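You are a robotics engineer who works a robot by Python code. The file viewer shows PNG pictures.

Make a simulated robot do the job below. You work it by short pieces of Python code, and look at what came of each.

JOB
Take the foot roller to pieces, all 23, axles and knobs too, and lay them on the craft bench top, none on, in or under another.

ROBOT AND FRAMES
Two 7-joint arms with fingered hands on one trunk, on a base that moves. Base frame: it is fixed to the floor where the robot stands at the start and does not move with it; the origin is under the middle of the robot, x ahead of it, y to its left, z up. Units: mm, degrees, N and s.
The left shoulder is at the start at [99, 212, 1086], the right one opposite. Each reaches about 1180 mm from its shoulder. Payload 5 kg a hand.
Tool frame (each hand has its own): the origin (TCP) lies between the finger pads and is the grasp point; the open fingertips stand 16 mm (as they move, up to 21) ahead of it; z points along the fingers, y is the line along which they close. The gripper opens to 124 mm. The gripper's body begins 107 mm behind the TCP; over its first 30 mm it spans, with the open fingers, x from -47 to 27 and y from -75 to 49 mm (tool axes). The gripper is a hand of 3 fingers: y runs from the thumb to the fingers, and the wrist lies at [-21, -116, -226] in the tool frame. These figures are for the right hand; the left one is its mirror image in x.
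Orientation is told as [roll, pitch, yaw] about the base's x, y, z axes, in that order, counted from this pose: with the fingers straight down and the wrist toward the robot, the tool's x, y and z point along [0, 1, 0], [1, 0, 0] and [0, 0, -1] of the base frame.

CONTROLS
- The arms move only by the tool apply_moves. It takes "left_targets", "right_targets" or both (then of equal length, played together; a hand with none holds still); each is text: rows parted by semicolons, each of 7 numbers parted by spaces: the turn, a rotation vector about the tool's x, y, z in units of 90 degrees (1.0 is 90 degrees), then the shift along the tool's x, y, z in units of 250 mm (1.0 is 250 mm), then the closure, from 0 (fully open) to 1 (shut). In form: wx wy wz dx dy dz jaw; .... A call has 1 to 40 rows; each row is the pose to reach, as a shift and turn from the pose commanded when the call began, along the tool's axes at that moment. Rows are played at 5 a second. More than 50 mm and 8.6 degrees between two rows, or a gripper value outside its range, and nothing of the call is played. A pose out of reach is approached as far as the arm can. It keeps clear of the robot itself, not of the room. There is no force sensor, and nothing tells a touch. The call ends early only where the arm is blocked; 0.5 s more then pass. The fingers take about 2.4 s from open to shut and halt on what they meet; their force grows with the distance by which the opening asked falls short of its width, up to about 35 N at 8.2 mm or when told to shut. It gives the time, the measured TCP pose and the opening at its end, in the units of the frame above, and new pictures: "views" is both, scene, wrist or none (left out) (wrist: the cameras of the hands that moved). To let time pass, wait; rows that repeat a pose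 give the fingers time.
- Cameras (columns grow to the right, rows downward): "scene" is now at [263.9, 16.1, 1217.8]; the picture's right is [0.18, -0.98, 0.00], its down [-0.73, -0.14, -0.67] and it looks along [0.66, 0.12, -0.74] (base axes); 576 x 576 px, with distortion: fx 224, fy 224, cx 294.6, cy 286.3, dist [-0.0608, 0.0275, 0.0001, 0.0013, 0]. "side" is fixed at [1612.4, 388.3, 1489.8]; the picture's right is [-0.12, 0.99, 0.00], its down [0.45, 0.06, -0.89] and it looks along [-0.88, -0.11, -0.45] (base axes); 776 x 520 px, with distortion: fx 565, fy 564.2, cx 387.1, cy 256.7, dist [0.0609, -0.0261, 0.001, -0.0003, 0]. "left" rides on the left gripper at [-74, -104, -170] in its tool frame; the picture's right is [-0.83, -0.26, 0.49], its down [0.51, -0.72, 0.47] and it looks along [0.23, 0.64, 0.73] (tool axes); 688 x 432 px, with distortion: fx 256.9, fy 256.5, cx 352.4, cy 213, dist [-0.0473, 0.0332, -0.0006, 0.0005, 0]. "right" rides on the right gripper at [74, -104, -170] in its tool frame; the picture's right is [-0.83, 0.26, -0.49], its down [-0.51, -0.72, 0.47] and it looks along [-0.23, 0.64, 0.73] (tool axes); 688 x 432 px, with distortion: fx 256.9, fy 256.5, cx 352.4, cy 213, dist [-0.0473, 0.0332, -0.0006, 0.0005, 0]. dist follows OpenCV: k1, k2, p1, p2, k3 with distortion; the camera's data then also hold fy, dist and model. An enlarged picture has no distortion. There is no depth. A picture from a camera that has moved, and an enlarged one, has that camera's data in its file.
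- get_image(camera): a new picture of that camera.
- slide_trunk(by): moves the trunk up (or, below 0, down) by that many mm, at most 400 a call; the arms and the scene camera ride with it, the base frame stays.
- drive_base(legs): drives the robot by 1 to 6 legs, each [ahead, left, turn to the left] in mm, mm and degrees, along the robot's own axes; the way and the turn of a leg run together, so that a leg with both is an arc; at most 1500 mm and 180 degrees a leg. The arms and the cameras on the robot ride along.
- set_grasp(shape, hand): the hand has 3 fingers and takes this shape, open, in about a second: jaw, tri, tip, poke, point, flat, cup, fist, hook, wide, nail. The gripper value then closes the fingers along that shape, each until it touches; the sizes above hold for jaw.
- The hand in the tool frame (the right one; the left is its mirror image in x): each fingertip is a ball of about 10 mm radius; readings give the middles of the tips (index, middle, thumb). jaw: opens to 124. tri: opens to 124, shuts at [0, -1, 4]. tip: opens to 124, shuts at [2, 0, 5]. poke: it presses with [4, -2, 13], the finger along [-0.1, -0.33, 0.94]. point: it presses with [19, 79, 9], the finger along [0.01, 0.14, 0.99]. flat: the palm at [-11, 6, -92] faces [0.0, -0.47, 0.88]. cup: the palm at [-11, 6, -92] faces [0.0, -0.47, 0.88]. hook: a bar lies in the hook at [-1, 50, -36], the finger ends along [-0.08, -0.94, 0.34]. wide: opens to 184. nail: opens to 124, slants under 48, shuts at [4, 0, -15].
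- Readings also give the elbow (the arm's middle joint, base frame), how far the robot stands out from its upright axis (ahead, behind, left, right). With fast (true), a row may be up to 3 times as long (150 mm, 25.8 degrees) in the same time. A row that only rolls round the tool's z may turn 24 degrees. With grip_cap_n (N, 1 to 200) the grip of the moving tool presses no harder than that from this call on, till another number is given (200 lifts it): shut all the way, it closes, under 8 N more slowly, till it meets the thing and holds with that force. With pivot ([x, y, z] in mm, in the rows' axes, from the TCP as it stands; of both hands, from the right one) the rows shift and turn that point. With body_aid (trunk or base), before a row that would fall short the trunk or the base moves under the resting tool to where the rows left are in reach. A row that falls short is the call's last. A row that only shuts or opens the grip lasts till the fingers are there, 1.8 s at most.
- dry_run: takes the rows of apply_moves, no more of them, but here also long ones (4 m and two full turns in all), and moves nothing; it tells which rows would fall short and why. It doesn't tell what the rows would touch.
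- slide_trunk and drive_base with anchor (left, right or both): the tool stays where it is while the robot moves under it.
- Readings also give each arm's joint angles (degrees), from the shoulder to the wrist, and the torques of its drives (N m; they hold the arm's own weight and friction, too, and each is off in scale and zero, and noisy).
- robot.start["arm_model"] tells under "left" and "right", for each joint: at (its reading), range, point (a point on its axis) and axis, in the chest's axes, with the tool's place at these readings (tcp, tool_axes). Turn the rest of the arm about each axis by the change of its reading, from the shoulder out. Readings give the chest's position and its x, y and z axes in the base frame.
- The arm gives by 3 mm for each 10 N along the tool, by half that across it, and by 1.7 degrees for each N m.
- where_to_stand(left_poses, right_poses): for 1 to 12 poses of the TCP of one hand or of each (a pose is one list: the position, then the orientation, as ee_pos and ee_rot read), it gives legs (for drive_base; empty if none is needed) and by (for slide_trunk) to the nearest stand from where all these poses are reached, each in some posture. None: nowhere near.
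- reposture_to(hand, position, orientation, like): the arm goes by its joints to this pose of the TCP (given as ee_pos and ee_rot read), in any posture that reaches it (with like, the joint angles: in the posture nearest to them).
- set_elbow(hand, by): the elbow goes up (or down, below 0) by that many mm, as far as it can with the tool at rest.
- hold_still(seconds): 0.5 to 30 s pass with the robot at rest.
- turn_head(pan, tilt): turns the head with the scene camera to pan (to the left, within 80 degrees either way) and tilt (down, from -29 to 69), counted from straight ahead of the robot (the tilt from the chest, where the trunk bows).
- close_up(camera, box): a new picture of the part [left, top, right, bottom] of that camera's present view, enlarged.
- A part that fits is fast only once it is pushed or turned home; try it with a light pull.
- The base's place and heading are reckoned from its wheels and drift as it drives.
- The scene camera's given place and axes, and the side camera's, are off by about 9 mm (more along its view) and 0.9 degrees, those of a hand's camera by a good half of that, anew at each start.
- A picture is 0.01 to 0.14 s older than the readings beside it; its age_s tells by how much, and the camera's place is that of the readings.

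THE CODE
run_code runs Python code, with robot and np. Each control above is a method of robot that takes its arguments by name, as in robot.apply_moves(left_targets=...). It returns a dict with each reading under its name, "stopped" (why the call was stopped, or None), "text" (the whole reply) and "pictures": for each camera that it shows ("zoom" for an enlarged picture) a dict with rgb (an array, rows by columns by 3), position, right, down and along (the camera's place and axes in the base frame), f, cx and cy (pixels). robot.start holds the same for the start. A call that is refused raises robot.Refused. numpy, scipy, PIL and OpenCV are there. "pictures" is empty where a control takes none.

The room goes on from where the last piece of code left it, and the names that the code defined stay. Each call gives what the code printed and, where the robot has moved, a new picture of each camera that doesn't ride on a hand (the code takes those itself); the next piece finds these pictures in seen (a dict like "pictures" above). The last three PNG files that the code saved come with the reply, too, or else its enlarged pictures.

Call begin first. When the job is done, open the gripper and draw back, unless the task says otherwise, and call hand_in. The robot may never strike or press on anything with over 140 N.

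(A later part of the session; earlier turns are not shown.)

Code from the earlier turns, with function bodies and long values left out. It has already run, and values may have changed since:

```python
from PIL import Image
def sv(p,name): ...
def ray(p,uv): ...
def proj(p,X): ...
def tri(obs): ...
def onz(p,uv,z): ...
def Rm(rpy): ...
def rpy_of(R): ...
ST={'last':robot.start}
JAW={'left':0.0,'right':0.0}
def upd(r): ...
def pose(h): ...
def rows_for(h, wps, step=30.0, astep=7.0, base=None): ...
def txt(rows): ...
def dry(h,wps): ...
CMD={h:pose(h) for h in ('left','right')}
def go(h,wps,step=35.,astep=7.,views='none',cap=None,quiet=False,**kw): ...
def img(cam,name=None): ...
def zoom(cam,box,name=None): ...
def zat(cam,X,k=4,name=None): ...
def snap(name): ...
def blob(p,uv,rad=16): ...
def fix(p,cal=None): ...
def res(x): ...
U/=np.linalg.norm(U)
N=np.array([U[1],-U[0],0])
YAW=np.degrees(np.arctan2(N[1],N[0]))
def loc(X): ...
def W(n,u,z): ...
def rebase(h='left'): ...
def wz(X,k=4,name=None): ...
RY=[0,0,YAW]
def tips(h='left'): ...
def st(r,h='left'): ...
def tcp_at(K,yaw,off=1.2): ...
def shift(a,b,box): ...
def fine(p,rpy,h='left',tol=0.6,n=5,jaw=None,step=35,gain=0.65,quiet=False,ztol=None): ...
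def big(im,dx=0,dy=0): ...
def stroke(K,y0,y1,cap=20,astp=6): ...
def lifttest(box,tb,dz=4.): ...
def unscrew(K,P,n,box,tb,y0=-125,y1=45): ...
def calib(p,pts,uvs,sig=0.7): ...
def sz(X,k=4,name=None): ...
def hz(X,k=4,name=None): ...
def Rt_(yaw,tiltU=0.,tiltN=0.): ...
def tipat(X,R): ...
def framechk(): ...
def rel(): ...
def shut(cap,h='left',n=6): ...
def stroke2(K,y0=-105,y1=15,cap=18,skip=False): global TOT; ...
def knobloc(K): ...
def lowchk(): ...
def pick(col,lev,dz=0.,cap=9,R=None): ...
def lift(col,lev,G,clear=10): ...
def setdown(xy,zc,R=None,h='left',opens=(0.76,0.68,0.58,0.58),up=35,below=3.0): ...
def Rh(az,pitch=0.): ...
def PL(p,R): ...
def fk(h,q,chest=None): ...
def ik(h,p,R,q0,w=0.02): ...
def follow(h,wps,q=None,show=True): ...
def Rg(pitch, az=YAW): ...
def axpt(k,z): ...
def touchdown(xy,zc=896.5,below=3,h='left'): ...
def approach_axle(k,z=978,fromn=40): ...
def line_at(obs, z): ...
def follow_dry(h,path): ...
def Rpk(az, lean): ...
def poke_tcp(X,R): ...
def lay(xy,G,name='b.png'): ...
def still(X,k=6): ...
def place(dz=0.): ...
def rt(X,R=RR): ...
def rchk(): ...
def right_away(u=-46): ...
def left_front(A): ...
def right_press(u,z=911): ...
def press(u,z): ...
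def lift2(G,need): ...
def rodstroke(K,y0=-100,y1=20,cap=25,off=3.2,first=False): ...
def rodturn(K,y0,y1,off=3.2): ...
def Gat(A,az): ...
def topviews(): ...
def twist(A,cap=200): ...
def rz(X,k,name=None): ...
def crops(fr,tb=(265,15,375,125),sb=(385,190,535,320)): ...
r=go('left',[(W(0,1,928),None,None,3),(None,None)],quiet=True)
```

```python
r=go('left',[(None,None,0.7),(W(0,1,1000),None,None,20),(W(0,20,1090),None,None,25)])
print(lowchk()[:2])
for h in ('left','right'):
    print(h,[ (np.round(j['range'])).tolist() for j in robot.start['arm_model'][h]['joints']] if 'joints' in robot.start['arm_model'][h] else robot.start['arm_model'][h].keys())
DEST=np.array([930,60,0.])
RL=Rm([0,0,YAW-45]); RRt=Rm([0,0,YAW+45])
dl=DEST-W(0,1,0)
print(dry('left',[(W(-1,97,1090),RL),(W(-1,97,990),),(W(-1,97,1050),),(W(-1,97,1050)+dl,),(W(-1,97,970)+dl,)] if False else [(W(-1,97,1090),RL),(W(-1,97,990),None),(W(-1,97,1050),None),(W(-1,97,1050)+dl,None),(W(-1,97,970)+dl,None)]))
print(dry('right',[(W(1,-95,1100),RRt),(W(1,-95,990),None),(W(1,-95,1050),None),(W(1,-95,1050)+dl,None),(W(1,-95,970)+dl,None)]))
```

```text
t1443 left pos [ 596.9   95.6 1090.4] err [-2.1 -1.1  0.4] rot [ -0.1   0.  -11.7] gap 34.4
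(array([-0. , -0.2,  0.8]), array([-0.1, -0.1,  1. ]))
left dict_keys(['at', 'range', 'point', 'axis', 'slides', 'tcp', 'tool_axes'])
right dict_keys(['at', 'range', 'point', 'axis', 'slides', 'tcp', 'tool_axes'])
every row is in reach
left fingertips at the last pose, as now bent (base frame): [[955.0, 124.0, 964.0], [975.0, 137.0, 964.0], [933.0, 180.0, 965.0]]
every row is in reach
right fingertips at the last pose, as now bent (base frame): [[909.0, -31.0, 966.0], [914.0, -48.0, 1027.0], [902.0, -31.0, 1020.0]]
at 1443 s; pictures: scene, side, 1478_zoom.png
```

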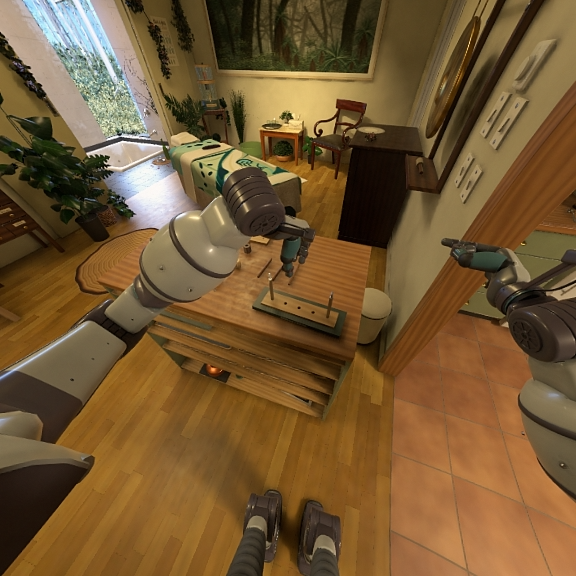

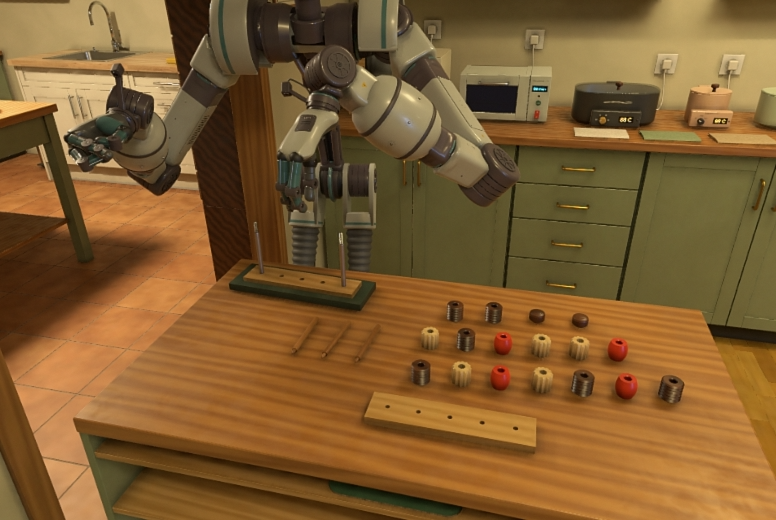

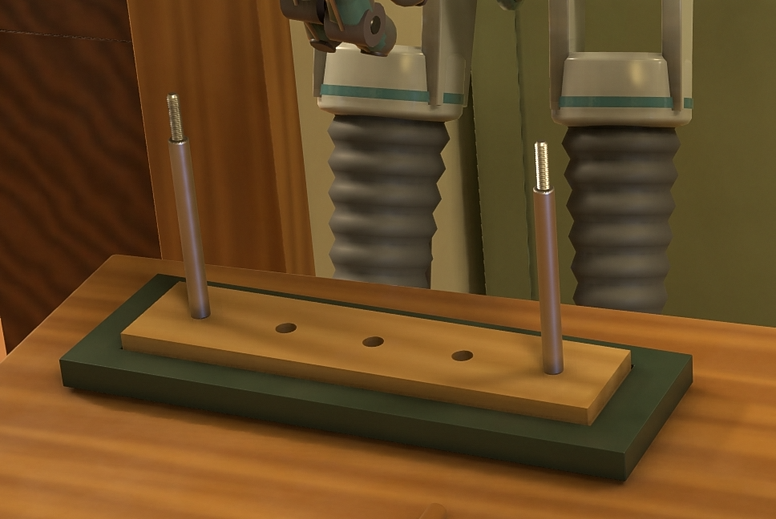

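```python
print(robot.start['arm_model']['right']['range'])
r=go('left',[(W(-1.3,96.9,1085),RL,0.72,25)],astep=6); print(r['left_elbow'],r['left_joint angles'])
r=upd(robot.set_grasp(shape='tri',hand='right')); JAW['right']=0.
r=go('right',[(None,None,0.72)]*2,quiet=True)
r=go('right',[([610,-180,1160],RRt,None,25)],astep=6); print(r['right_elbow'],r['right_joint angles'])
r=go('right',[(W(1.2,-95.1,1085),RRt,None,20),(None,None)],astep=6); print(r['right_elbow'],r['right_joint angles'])
print(tips('left'),tips('right'))
a=sz(W(0,0,1060),2.5,'a.png')
```

```text
[[-66.0, 170.0], [-23.0, 147.0], [-147.0, 147.0], [2.0, 144.0], [-164.0, 164.0], [-115.0, 115.0], [-172.0, 172.0]]
t1445 left pos [ 612.   172.5 1081.7] err [-1.5  0.3 -3.3] rot [  0.   -0.2 -56.8] gap 34.1
[280.2, 551.5, 1098.0] [56.3, 46.9, -29.7, 118.3, 73.5, -83.1, -7.6]
t1453 right pos [ 610.7 -179.  1159.4] err [ 0.7  1.  -0.6] rot [-0.1  0.2 33.2] gap 35.6
[298.9, -587.1, 1184.6] [70.6, 54.1, -40.2, 124.6, 67.9, -83.7, 24.0]
t1455 right pos [ 574.7  -16.9 1084.3] err [-1.9 -0.7 -0.7] rot [ 0.   0.1 33. ] gap 35.6
[373.0, -480.5, 1120.6] [69.6, 37.4, -52.8, 128.1, 49.3, -88.5, 38.7]
[[   7.8   69.  1077.2]
 [  24.8   86.3 1078.1]
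 [ -23.3  116.9 1077.9]] [[   9.9  -68.6 1079.3]
 [  27.3  -85.1 1080.4]
 [ -20.1 -116.  1082. ]]
at 1455 s; pictures: scene, side, a.png
```

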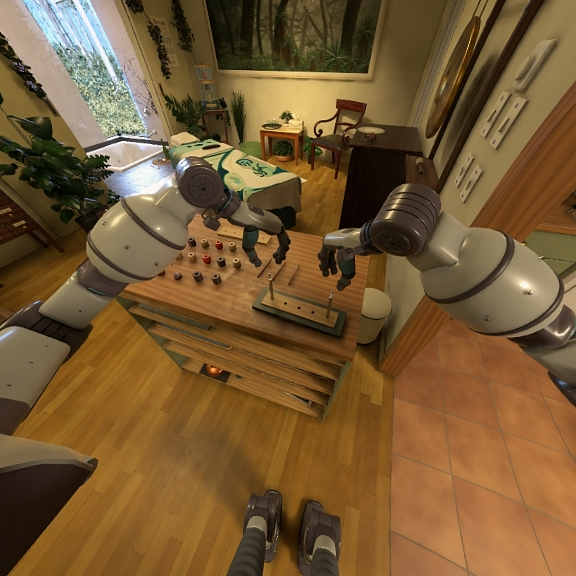

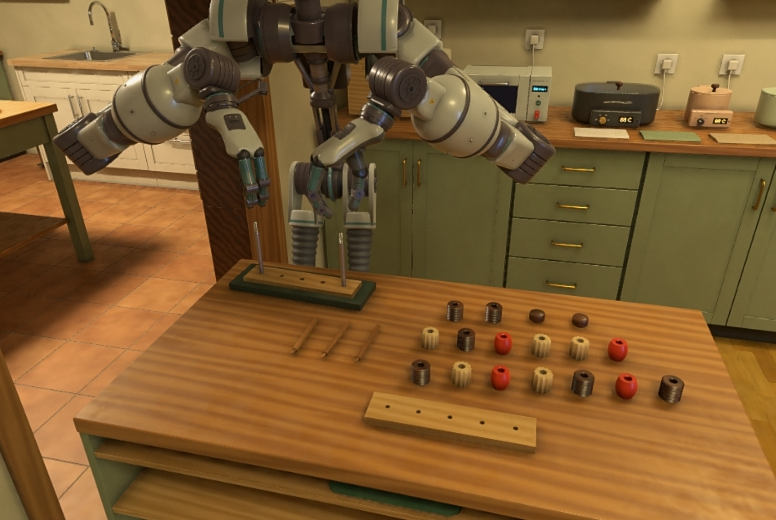

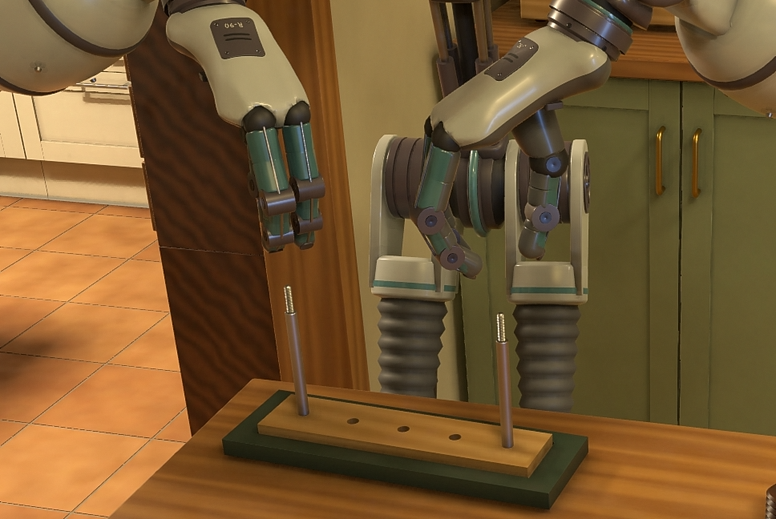

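```python
r=go('left',[(W(-1.3,96.9,1040),None,None,15),(W(-1.3,96.9,990),None,None,10)],quiet=True)
r=fine(W(-1.3,96.9,990),RL,tol=0.8,n=3)
r=go('right',[(W(1.2,-95.1,1040),None,None,15),(W(1.2,-95.1,990),None,None,10)],quiet=True)
r=fine(W(1.2,-95.1,990),RRt,h='right',tol=0.8,n=3)
a=wz(W(-1.3,96.9,985),3)['rgb']; b=zat('right',W(1.2,-95.1,985),3)['rgb']
Image.fromarray(np.vstack([a,b])).save('b.png')
a=sz(W(0,0,980),3.6,'a.png')
```

```text
fine t1459 left loc [ -0.4  97.2 990.9] err [0.9 0.1 0.9] ang 0.4 n 3 gap 34.1
fine t1462 right loc [  1.1 -94.9 989.8] err [-0.1  0.2 -0.2] ang 0.1 n 2 gap 35.6
at 1462 s; pictures: scene, side, b.png, a.png
```

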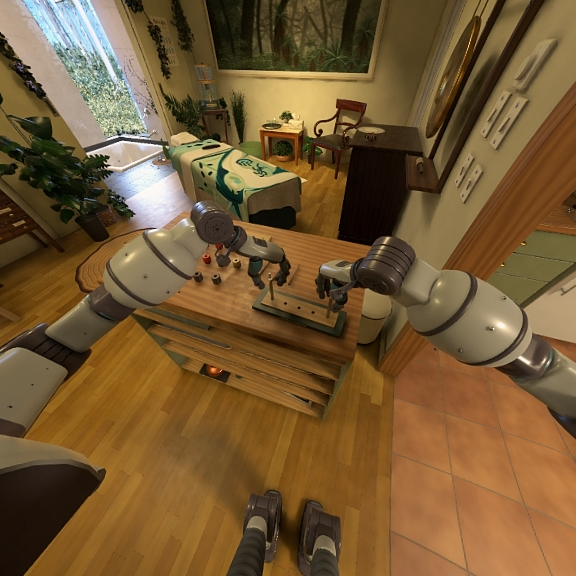

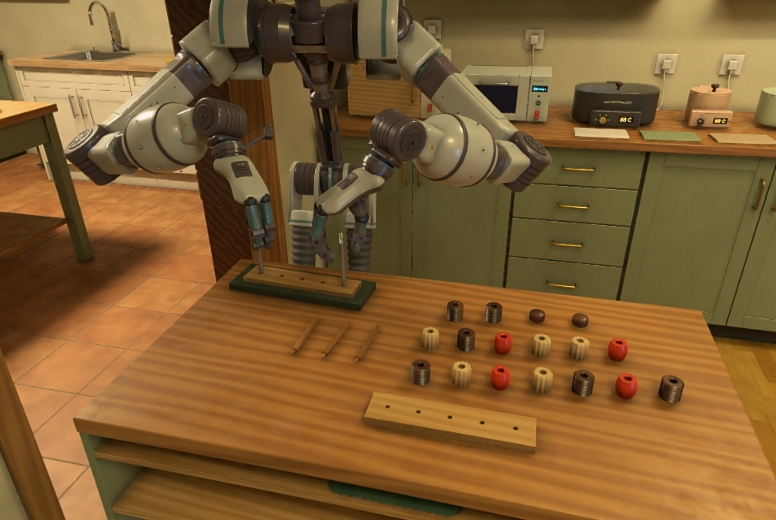

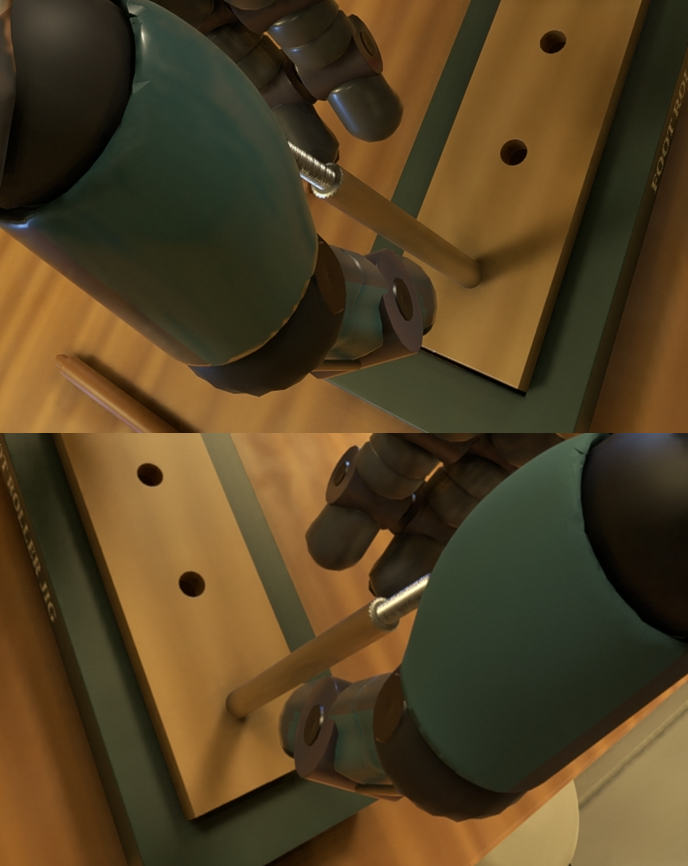

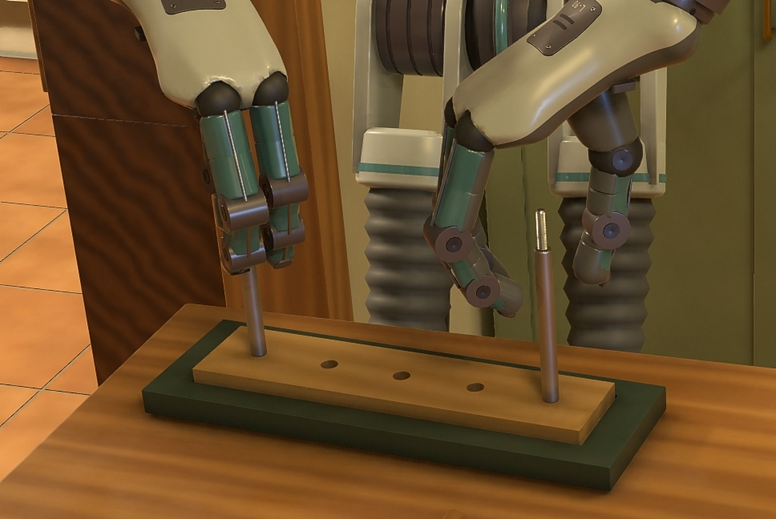

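```python
def go2(ds,jaw=None,cap=None,quiet=False):
    # ds: list of (shift from the commanded poses in base axes, number of rows)
    out={}
    for h in ('left','right'):
        pb,Rb=CMD[h]; rows=[]; last=np.zeros(3); j=JAW[h] if jaw is None else jaw
        for d,n in ds:
            d=np.array(d,float)
            for i in range(1,n+1):
                rows.append([0,0,0]+list(Rb.T@(last+(d-last)*i/n)/250)+[j])
            last=d
        out[h]=(rows,pb+last,Rb,j)
    kw={} if cap is None else {'grip_cap_n':cap}
    r=upd(robot.apply_moves(left_targets=txt(out['left'][0]),right_targets=txt(out['right'][0]),views='none',**kw))
    for h in out: CMD[h]=(out[h][1],out[h][2]); JAW[h]=out[h][3]
    if r['stopped']:
        print(r['text']); rebase('left'); rebase('right'); raise RuntimeError('stopped')
    if not quiet: st(r,'left'); st(r,'right')
    return r
Z3=[0,0,0]
r=go2([(Z3,3)],jaw=0.85,cap=16)
r=go2([(Z3,5)],jaw=1.0,cap=16)
print(tips('left'),tips('right'))
print(lowchk()[:2])
```

```text
loc [ -0.3  97.1 990.9] err [1.  0.2 0.9] rot [ -0.4  -0.1 -56.9] gap 19.7 tq [36.8 11.8 10.8 13.8  1.   0.9  0.6]
  loc [  1.2 -95.  989.9] err [ 0.   0.1 -0.1] rot [ 0.   0.1 33.1] gap 18.4 tq [31.5  5.  12.8  8.6 -0.4  0.8  0.1]
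  loc [ -1.4  98.8 990.3] err [-0.1  1.9  0.3] rot [ -0.3   0.1 -56.8] gap 1.8 tq [36.2  9.1  9.8 17.4  3.   1.3  0.9]
  loc [  1.  -96.7 988.6] err [-0.2 -1.6 -1.4] rot [-0.1  0.2 33.1] gap 0.1 tq [31.6  2.6 13.3  9.4 -0.5  2.3  0.4]
[[ -7.2  88.8 988.5]
 [ 13.5 101.8 986.3]
 [ -8.  105.7 988.3]] [[  -5.8  -88.9  987.2]
 [  16.8  -99.6  985. ]
 [  -4.4 -102.4  985.1]]
(array([1. , 1.3, 0.9]), array([0.2, 0.5, 0.8]))
at 1467 s; pictures: scene, side, 1506_zoom.png
```

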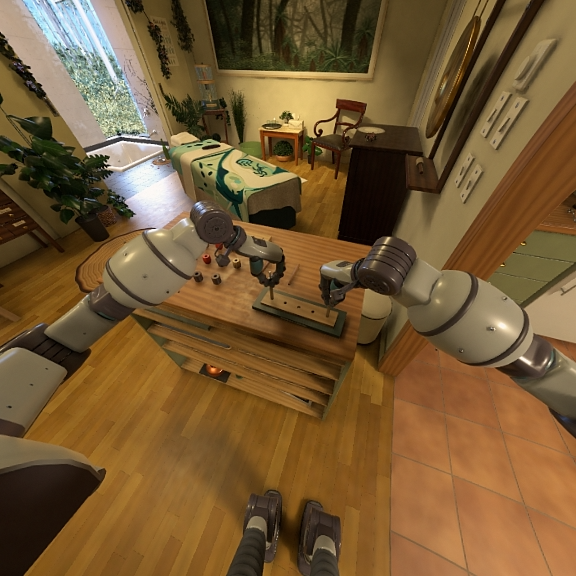

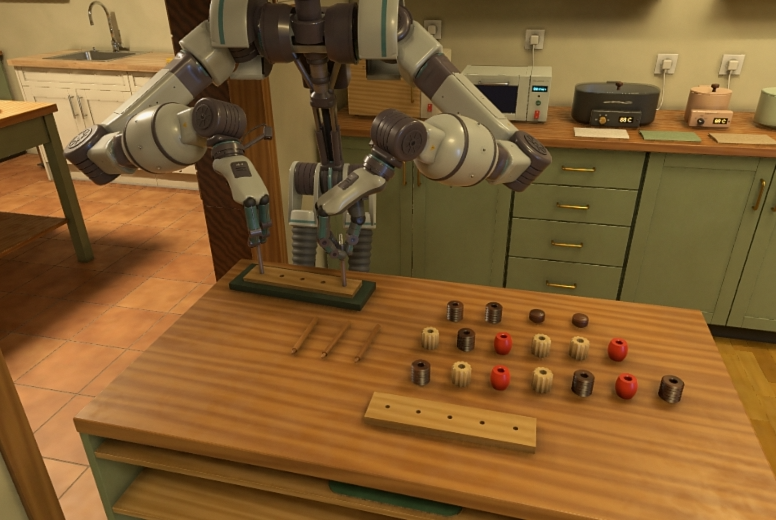

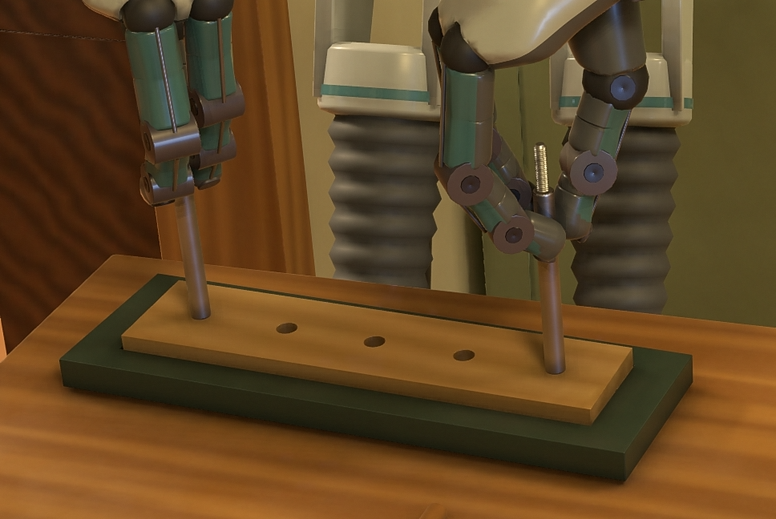

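```python
r=go2([([0,0,14],7),([0,0,14],2)])
s=lowchk(); print(s[:2]); Image.fromarray(s[2]).save('a.png')
print(tips('left'),tips('right'))
a=wz(W(-1.3,96.9,985),3)['rgb']; b=zat('right',W(1.2,-95.1,985),3)['rgb']
Image.fromarray(np.vstack([a,b])).save('b.png')
```

```text
loc [  -2.4   99.4 1002. ] err [-1.1  2.5 -2. ] rot [ -0.5   0.1 -56.7] gap 1.2 tq [38.   8.2  9.8 18.2  3.4  1.7  1. ]
  loc [   3.   -98.4 1003.8] err [ 1.8 -3.3 -0.2] rot [-0.1  0.3 32.9] gap 0.1 tq [33.   0.4 13.3 10.3  0.1  2.8  0.6]
(array([ -1.9, -11.3,   0.4]), array([ 4.8, -0.1,  0.7]))
[[  -8.9   89.8 1000.2]
 [  11.4  102.2  997.7]
 [  -9.1  106.3 1000. ]] [[  -3.8  -90.7 1002.4]
 [  16.9 -102.7 1000.5]
 [  -1.3 -102.7 1001.8]]
at 1468 s; pictures: scene, side, a.png, b.png
```

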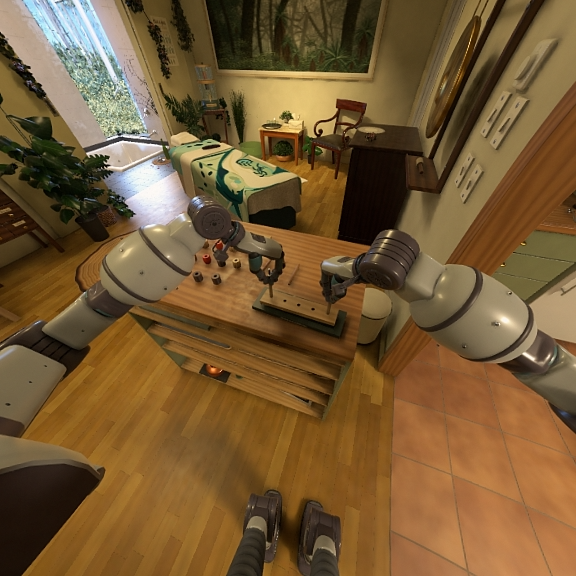

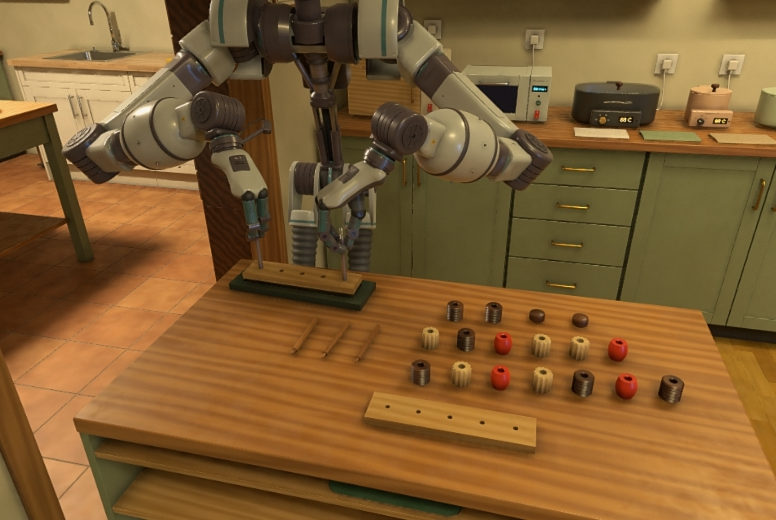

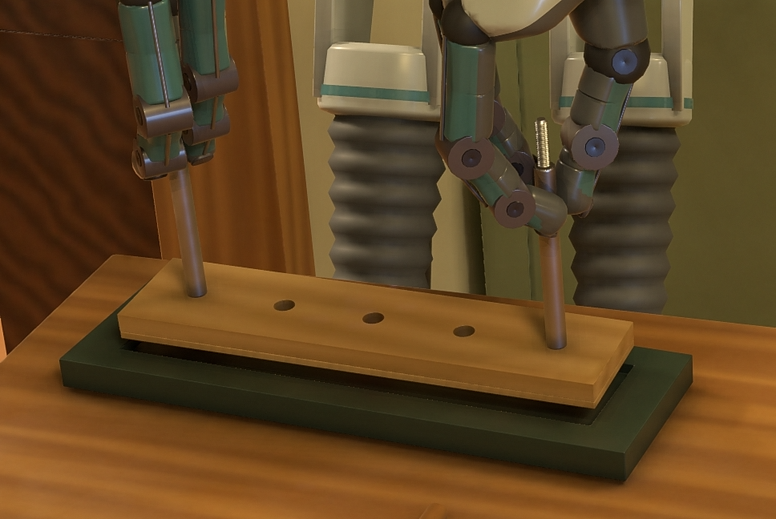

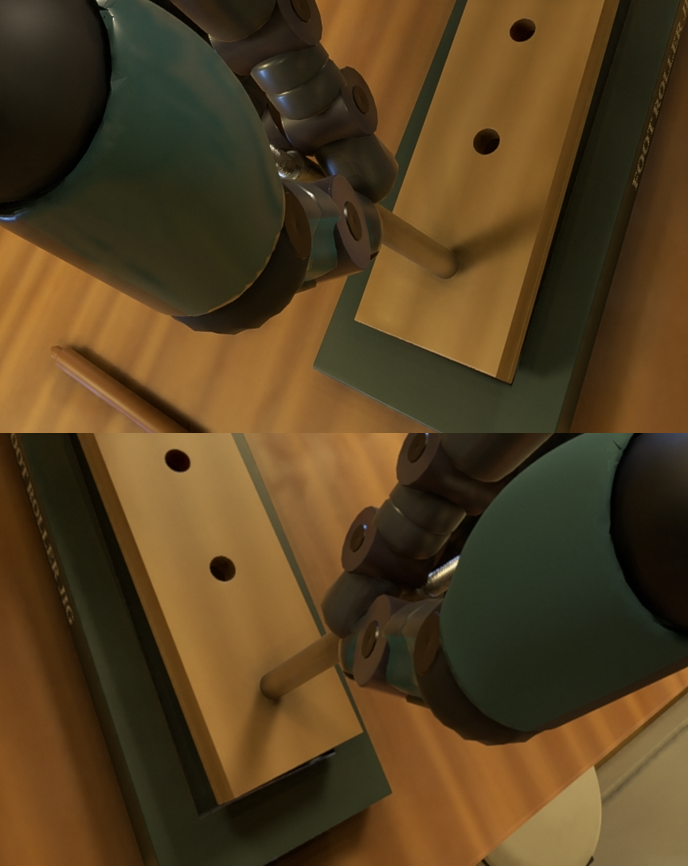

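```python
r=go('left',[(CMD['left'][0]+U*1.5,None,None,1),(None,None)],quiet=True)
r=go('right',[(CMD['right'][0]-U*2+N*1,None,None,1),(None,None)],quiet=True)
st(r,'left'); st(r,'right')
r=go2([([0,0,45],9),([0,0,45],2)])
a=sz(W(0,0,940),4,'a.png')
a=wz(W(0,40,900),1.6)['rgb']; b=zat('right',W(0,-40,900),1.6)['rgb']
Image.fromarray(np.vstack([a,b])).save('b.png')
```

```text
loc [  -1.9   99.6 1003.5] err [-0.6  1.2 -0.5] rot [ -0.5   0.1 -56.7] gap 1.2 tq [37.5  9.1 10.2 16.6  2.4  1.5  0.8]
  loc [   3.4  -98.9 1004.1] err [ 1.2 -1.8  0.1] rot [-0.1  0.2 32.9] gap 0.1 tq [32.   2.9 13.8  9.7 -0.3  2.1  0.3]
  loc [  -0.2   99.7 1047.6] err [ 1.1  1.3 -1.4] rot [ -0.2   0.1 -56.9] gap 1.2 tq [39.1  7.8 10.3 16.2  2.8  1.7  0.9]
  loc [   3.6  -98.8 1047.5] err [ 1.4 -1.7 -1.5] rot [-0.1  0.2 32.9] gap 0.1 tq [33.2  1.4 13.3  8.9 -0.2  2.6  0.4]
at 1472 s; pictures: scene, side, a.png, b.png
```

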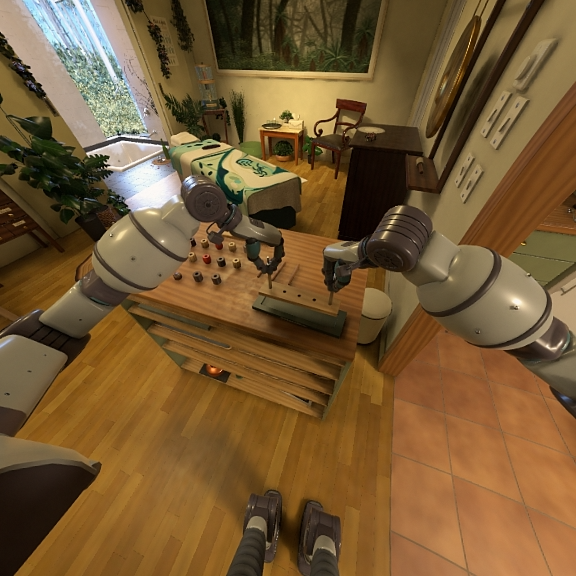

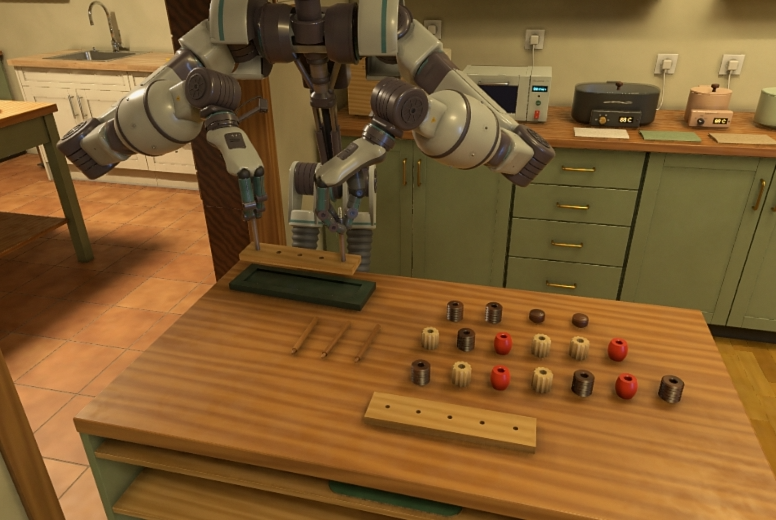

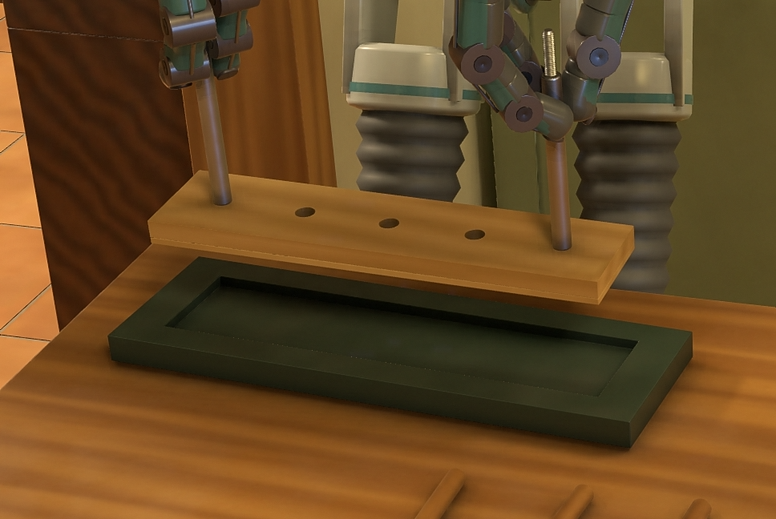

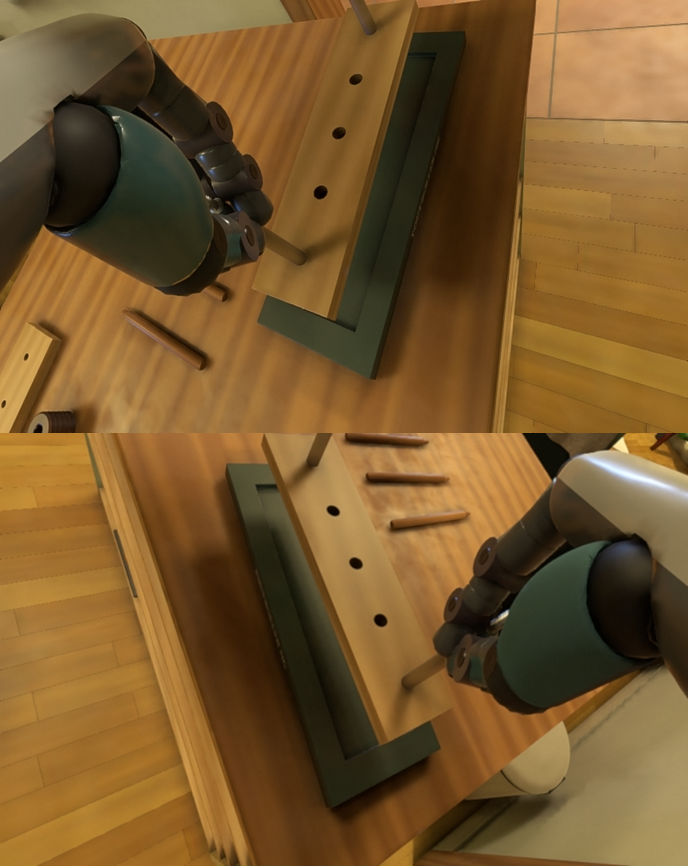

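```python
dl=DEST-W(0,1,0); print(dl)
r=go2([(dl*0.03,2),(dl*0.5,11),(dl*0.5,1)]); print(r['left_elbow'],r['right_elbow'])
assert r['left_finger_gap']>0.5
r=go2([(dl*0.47,11),(dl*0.5,2),(dl*0.5,2)]); print(r['left_elbow'],r['right_elbow'])
a=sz([930,60,940],2.5,'a.png')
a=wz([930,60,900],1.3)['rgb']; b=zat('right',[930,60,900],1.3)['rgb']
Image.fromarray(np.vstack([a,b])).save('b.png')
```

```text
[334.9 -18.1   0. ]
  loc [ 163.3  126.7 1047. ] err [-1.2  2.9 -2. ] rot [ -0.2   0.1 -56.9] gap 1.2 tq [51.8  4.4 10.6 18.3  3.   1.3  0.8]
  loc [ 166.8  -72.1 1048.7] err [-1.1 -0.4 -0.3] rot [-0.1  0.2 32.9] gap 0.1 tq [40.6 -0.2 15.1 10.2  0.4  2.3  0.4]
[370.3, 466.5, 1105.4] [403.8, -442.0, 1129.2]
  loc [ 330.4  150.3 1047.1] err [ 0.2  1.  -1.9] rot [ -0.3   0.1 -56.8] gap 1.2 tq [65.6 -2.1  7.2 23.4  4.1  0.8  1. ]
  loc [ 334.1  -48.  1047.4] err [ 0.4 -1.8 -1.6] rot [ 0.   0.4 32.9] gap 0.1 tq [50.  -4.6 13.  13.2  1.5  2.4  0.4]
[475.9, 343.1, 1189.8] [469.1, -352.4, 1173.2]
at 1479 s; pictures: scene, side, a.png, b.png
```

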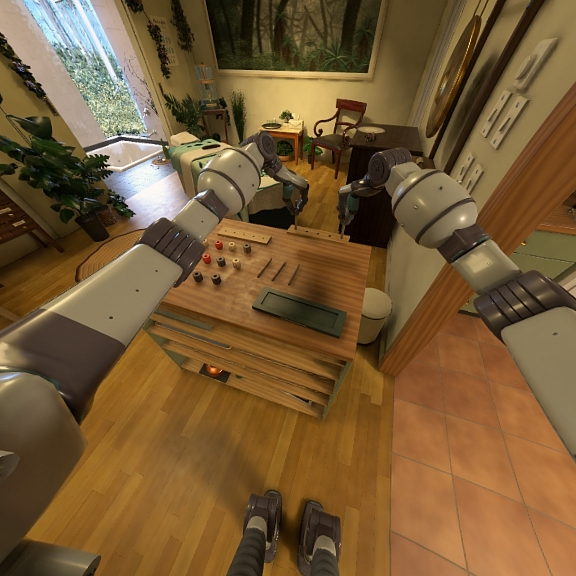

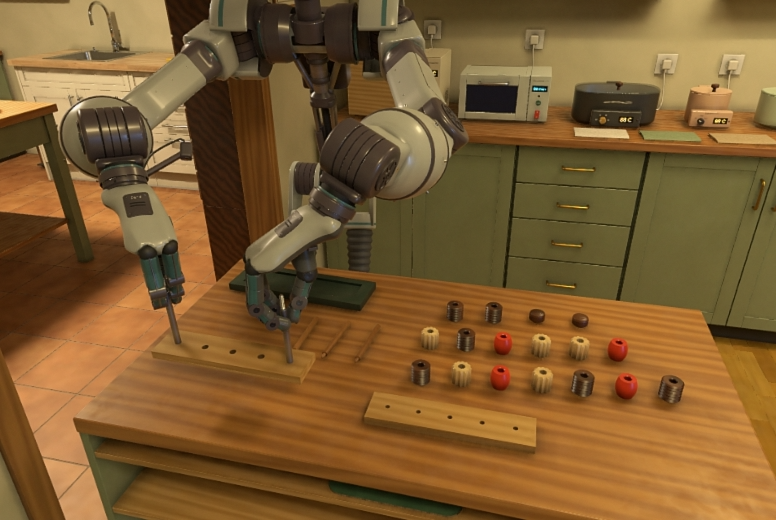

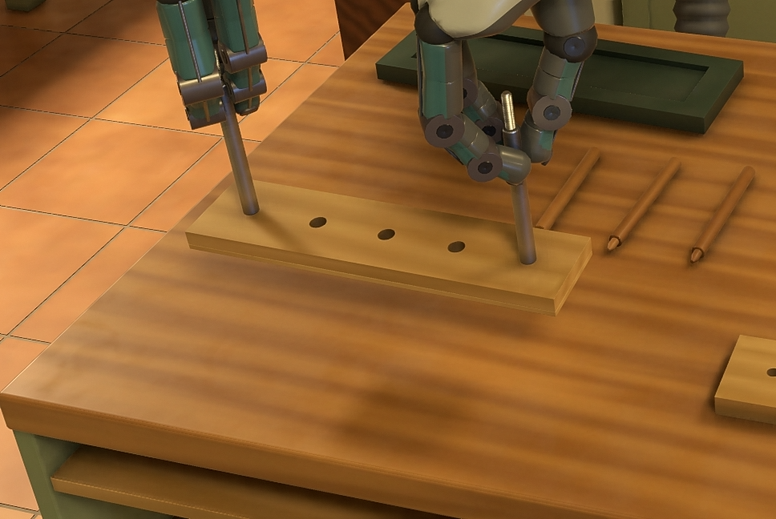

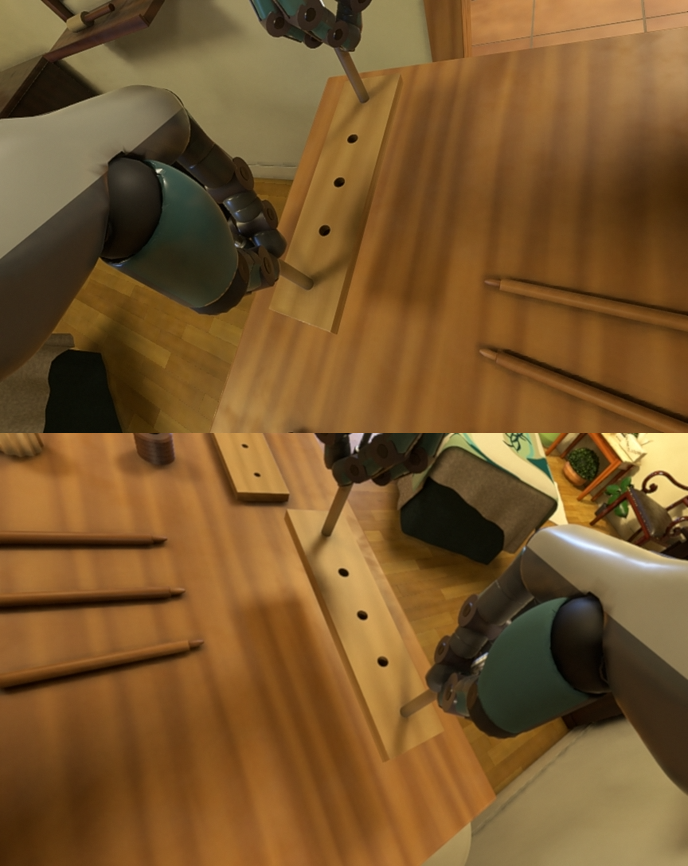

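```python
z0=CMD['left'][0][2]
r=go2([([0,0,992-z0],10),([0,0,992-z0],2)])
ims=[sz([930,60,915],3)['rgb']]
for k in range(7):
    r=go2([([0,0,-2],1),([0,0,-2],1)],quiet=True)
    zl,zr=pose('left')[0][2],pose('right')[0][2]; zc=CMD['left'][0][2]
    print(round(zc,1),round(zl-zc,1),round(zr-zc,1),np.array(r['left_joint torques'])[[0,3]],np.array(r['right_joint torques'])[[0,3]])
    if zl-zc>0.8 and zr-zc>0.8: break
ims.append(sz([930,60,915],3)['rgb'])
Image.fromarray(np.vstack(ims)).save('a.png')
```

```text
loc [330.  153.3 988.9] err [-0.2  3.9 -3.1] rot [ -0.3   0.1 -56.8] gap 1.2 tq [64.9 -1.   7.  23.1  3.7  0.7  0.8]
  loc [334.5 -47.7 991.6] err [ 0.8 -1.5 -0.4] rot [ 0.   0.3 33. ] gap 0.1 tq [48.9 -4.1 13.1 12.9  1.3  2.   0.3]
990.0 -2.3 -1.0 [66.  23.4] [49.7 13.3]
988.0 -2.5 -0.7 [65.8 22.9] [49.7 13.5]
986.0 -1.0 -0.7 [65.6 23. ] [49.7 13.3]
984.0 -2.5 -2.4 [66.  22.3] [48.5 12.6]
982.0 -1.2 -0.9 [66.1 23.4] [48.4 13. ]
980.0 -2.6 -1.2 [66.1 23.1] [49.6 12.9]
978.0 -1.3 -0.4 [61.7 21.1] [49.6 12.5]
at 1486 s; pictures: scene, side, a.png
```

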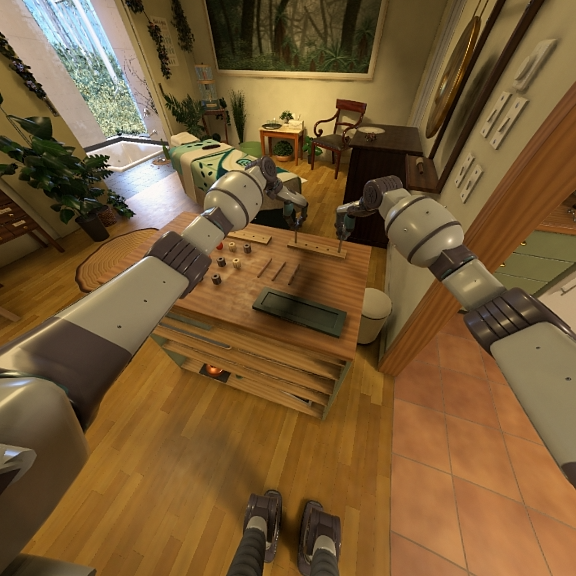

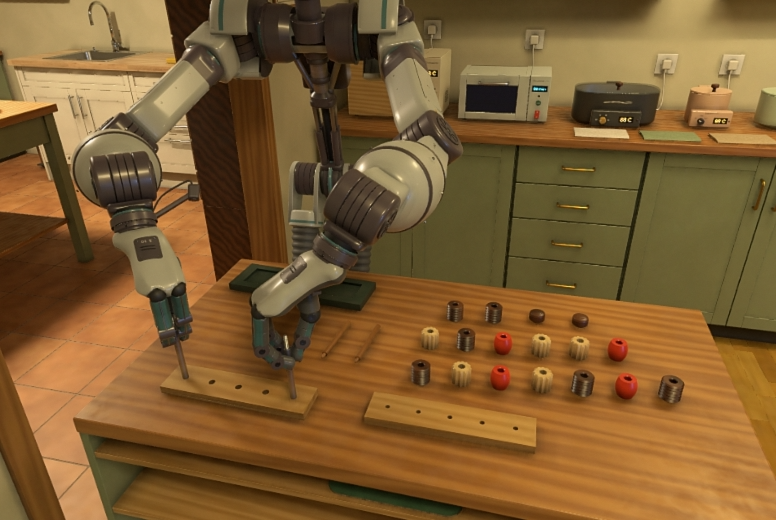

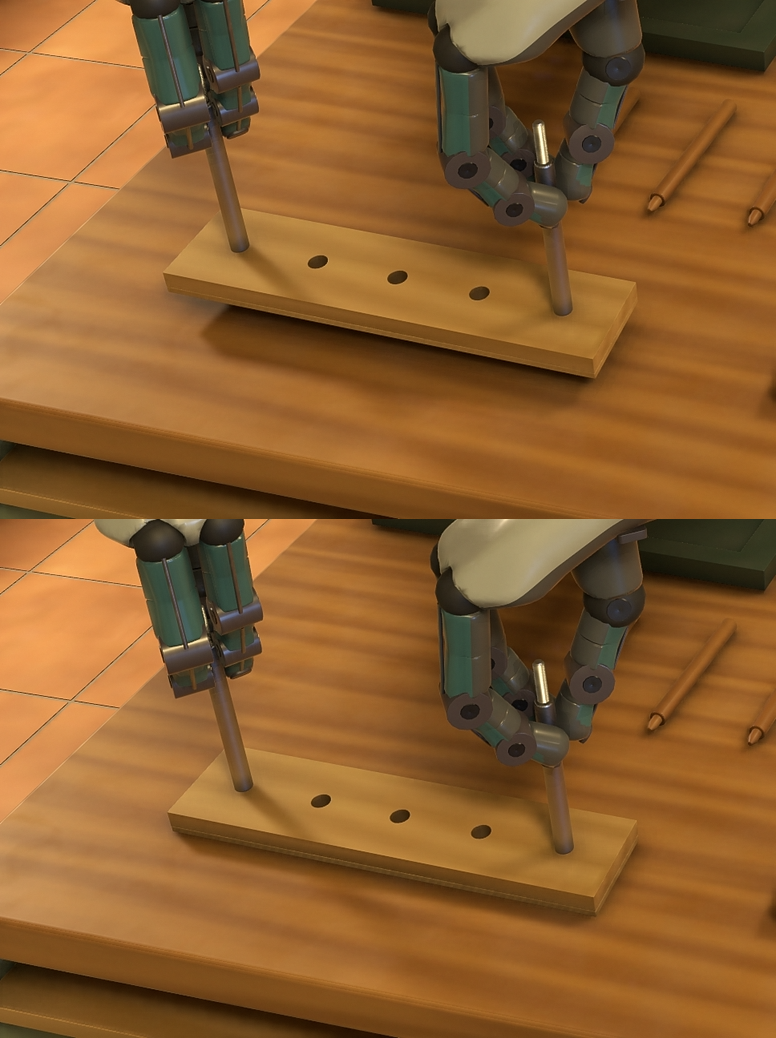

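```python
for k in range(3):
    r=go2([([0,0,-1.3],1),([0,0,-1.3],1)],quiet=True)
    zl,zr=pose('left')[0][2],pose('right')[0][2]; zc=CMD['left'][0][2]
    print(round(zc,1),round(zl-zc,1),round(zr-zc,1),np.array(r['left_joint torques'])[[0,3]],np.array(r['right_joint torques'])[[0,3]])
    if r['right_joint torques'][0]<46.5: break
r=go2([(Z3,4)],jaw=0.88)
r=go2([(Z3,4)],jaw=0.7)
ims=[sz([930,60,915],3)['rgb']]
r=go2([([0,0,30],4),([0,0,120],6)])
ims.append(sz([930,60,915],3)['rgb'])
Image.fromarray(np.vstack(ims)).save('a.png')
```

```text
976.7 -0.5 0.6 [61.4 20.7] [48.4 12.4]
975.4 0.5 1.4 [59.5 21. ] [47.1 12.2]
974.1 1.2 2.4 [58.1 20.3] [46.5 12.1]
  loc [328.4 151.3 972.6] err [-1.8  2.  -1.5] rot [ -0.2   0.  -56.8] gap 15.1 tq [64.2  3.2  6.9 20.   1.7  0.5  0.6]
  loc [335.  -45.7 975.3] err [1.3 0.4 1.2] rot [ 0.  -0.1 33.1] gap 15.7 tq [45.4  0.7 10.7  9.7  0.5  0.5  0. ]
  loc [328.5 151.3 972.4] err [-1.7  2.  -1.7] rot [ -0.2   0.  -56.8] gap 35.3 tq [64.1  2.6  6.9 20.1  1.7  0.5  0.6]
  loc [333.5 -46.  974.7] err [-0.2  0.1  0.6] rot [ 0.1  0.  33.2] gap 37.4 tq [45.1  2.7 11.6  9.8  0.2  0.3  0. ]
  loc [ 328.5  151.  1092.5] err [-1.7  1.7 -1.6] rot [ -0.2   0.  -56.8] gap 35.3 tq [66.3  3.   7.5 19.1  1.6  0.6  0.6]
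  loc [ 333.5  -47.1 1093. ] err [-0.2 -0.9 -1.1] rot [ 0.1  0.1 33.1] gap 36.8 tq [50.5  0.3 13.3  9.3  0.3  1.   0.1]
at 1494 s; pictures: scene, side, a.png
```

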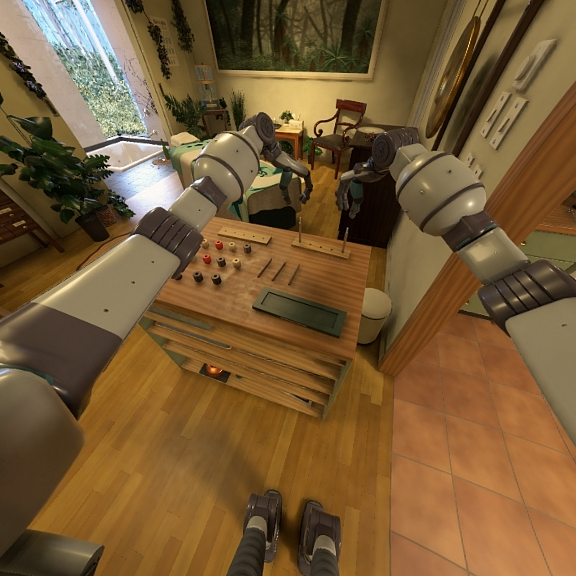

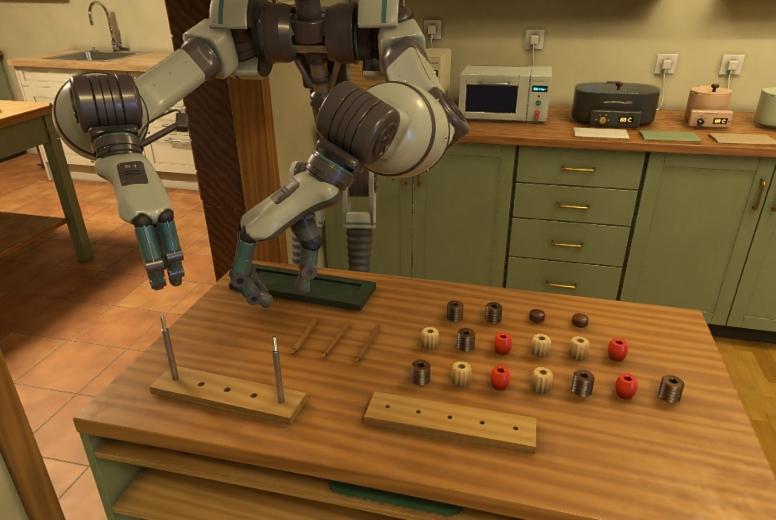

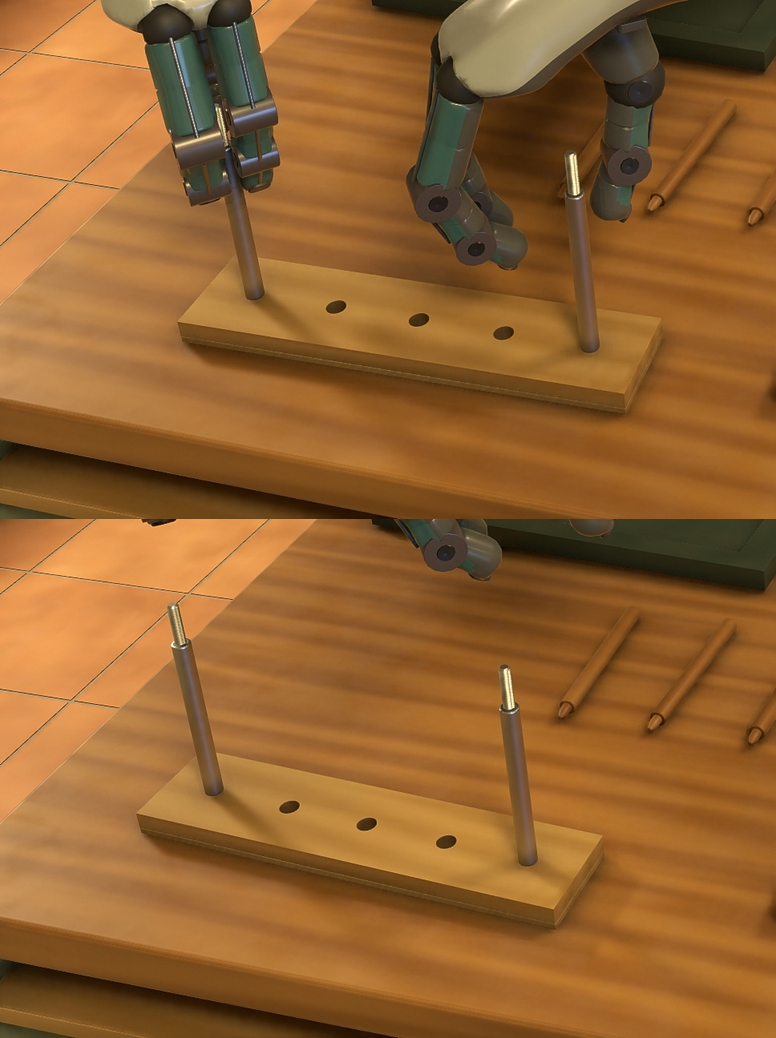

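```python
ims=[]
for k in range(3):
    ims.append(sz([940,50,915],3)['rgb']); print(ST['last']['time'])
    if k<2: upd(robot.hold_still(seconds=0.5))
Image.fromarray(np.vstack(ims)).save('a.png')
```

```text
1494.3
1494.8
1495.3
at 1495 s; pictures: scene, side, a.png
```

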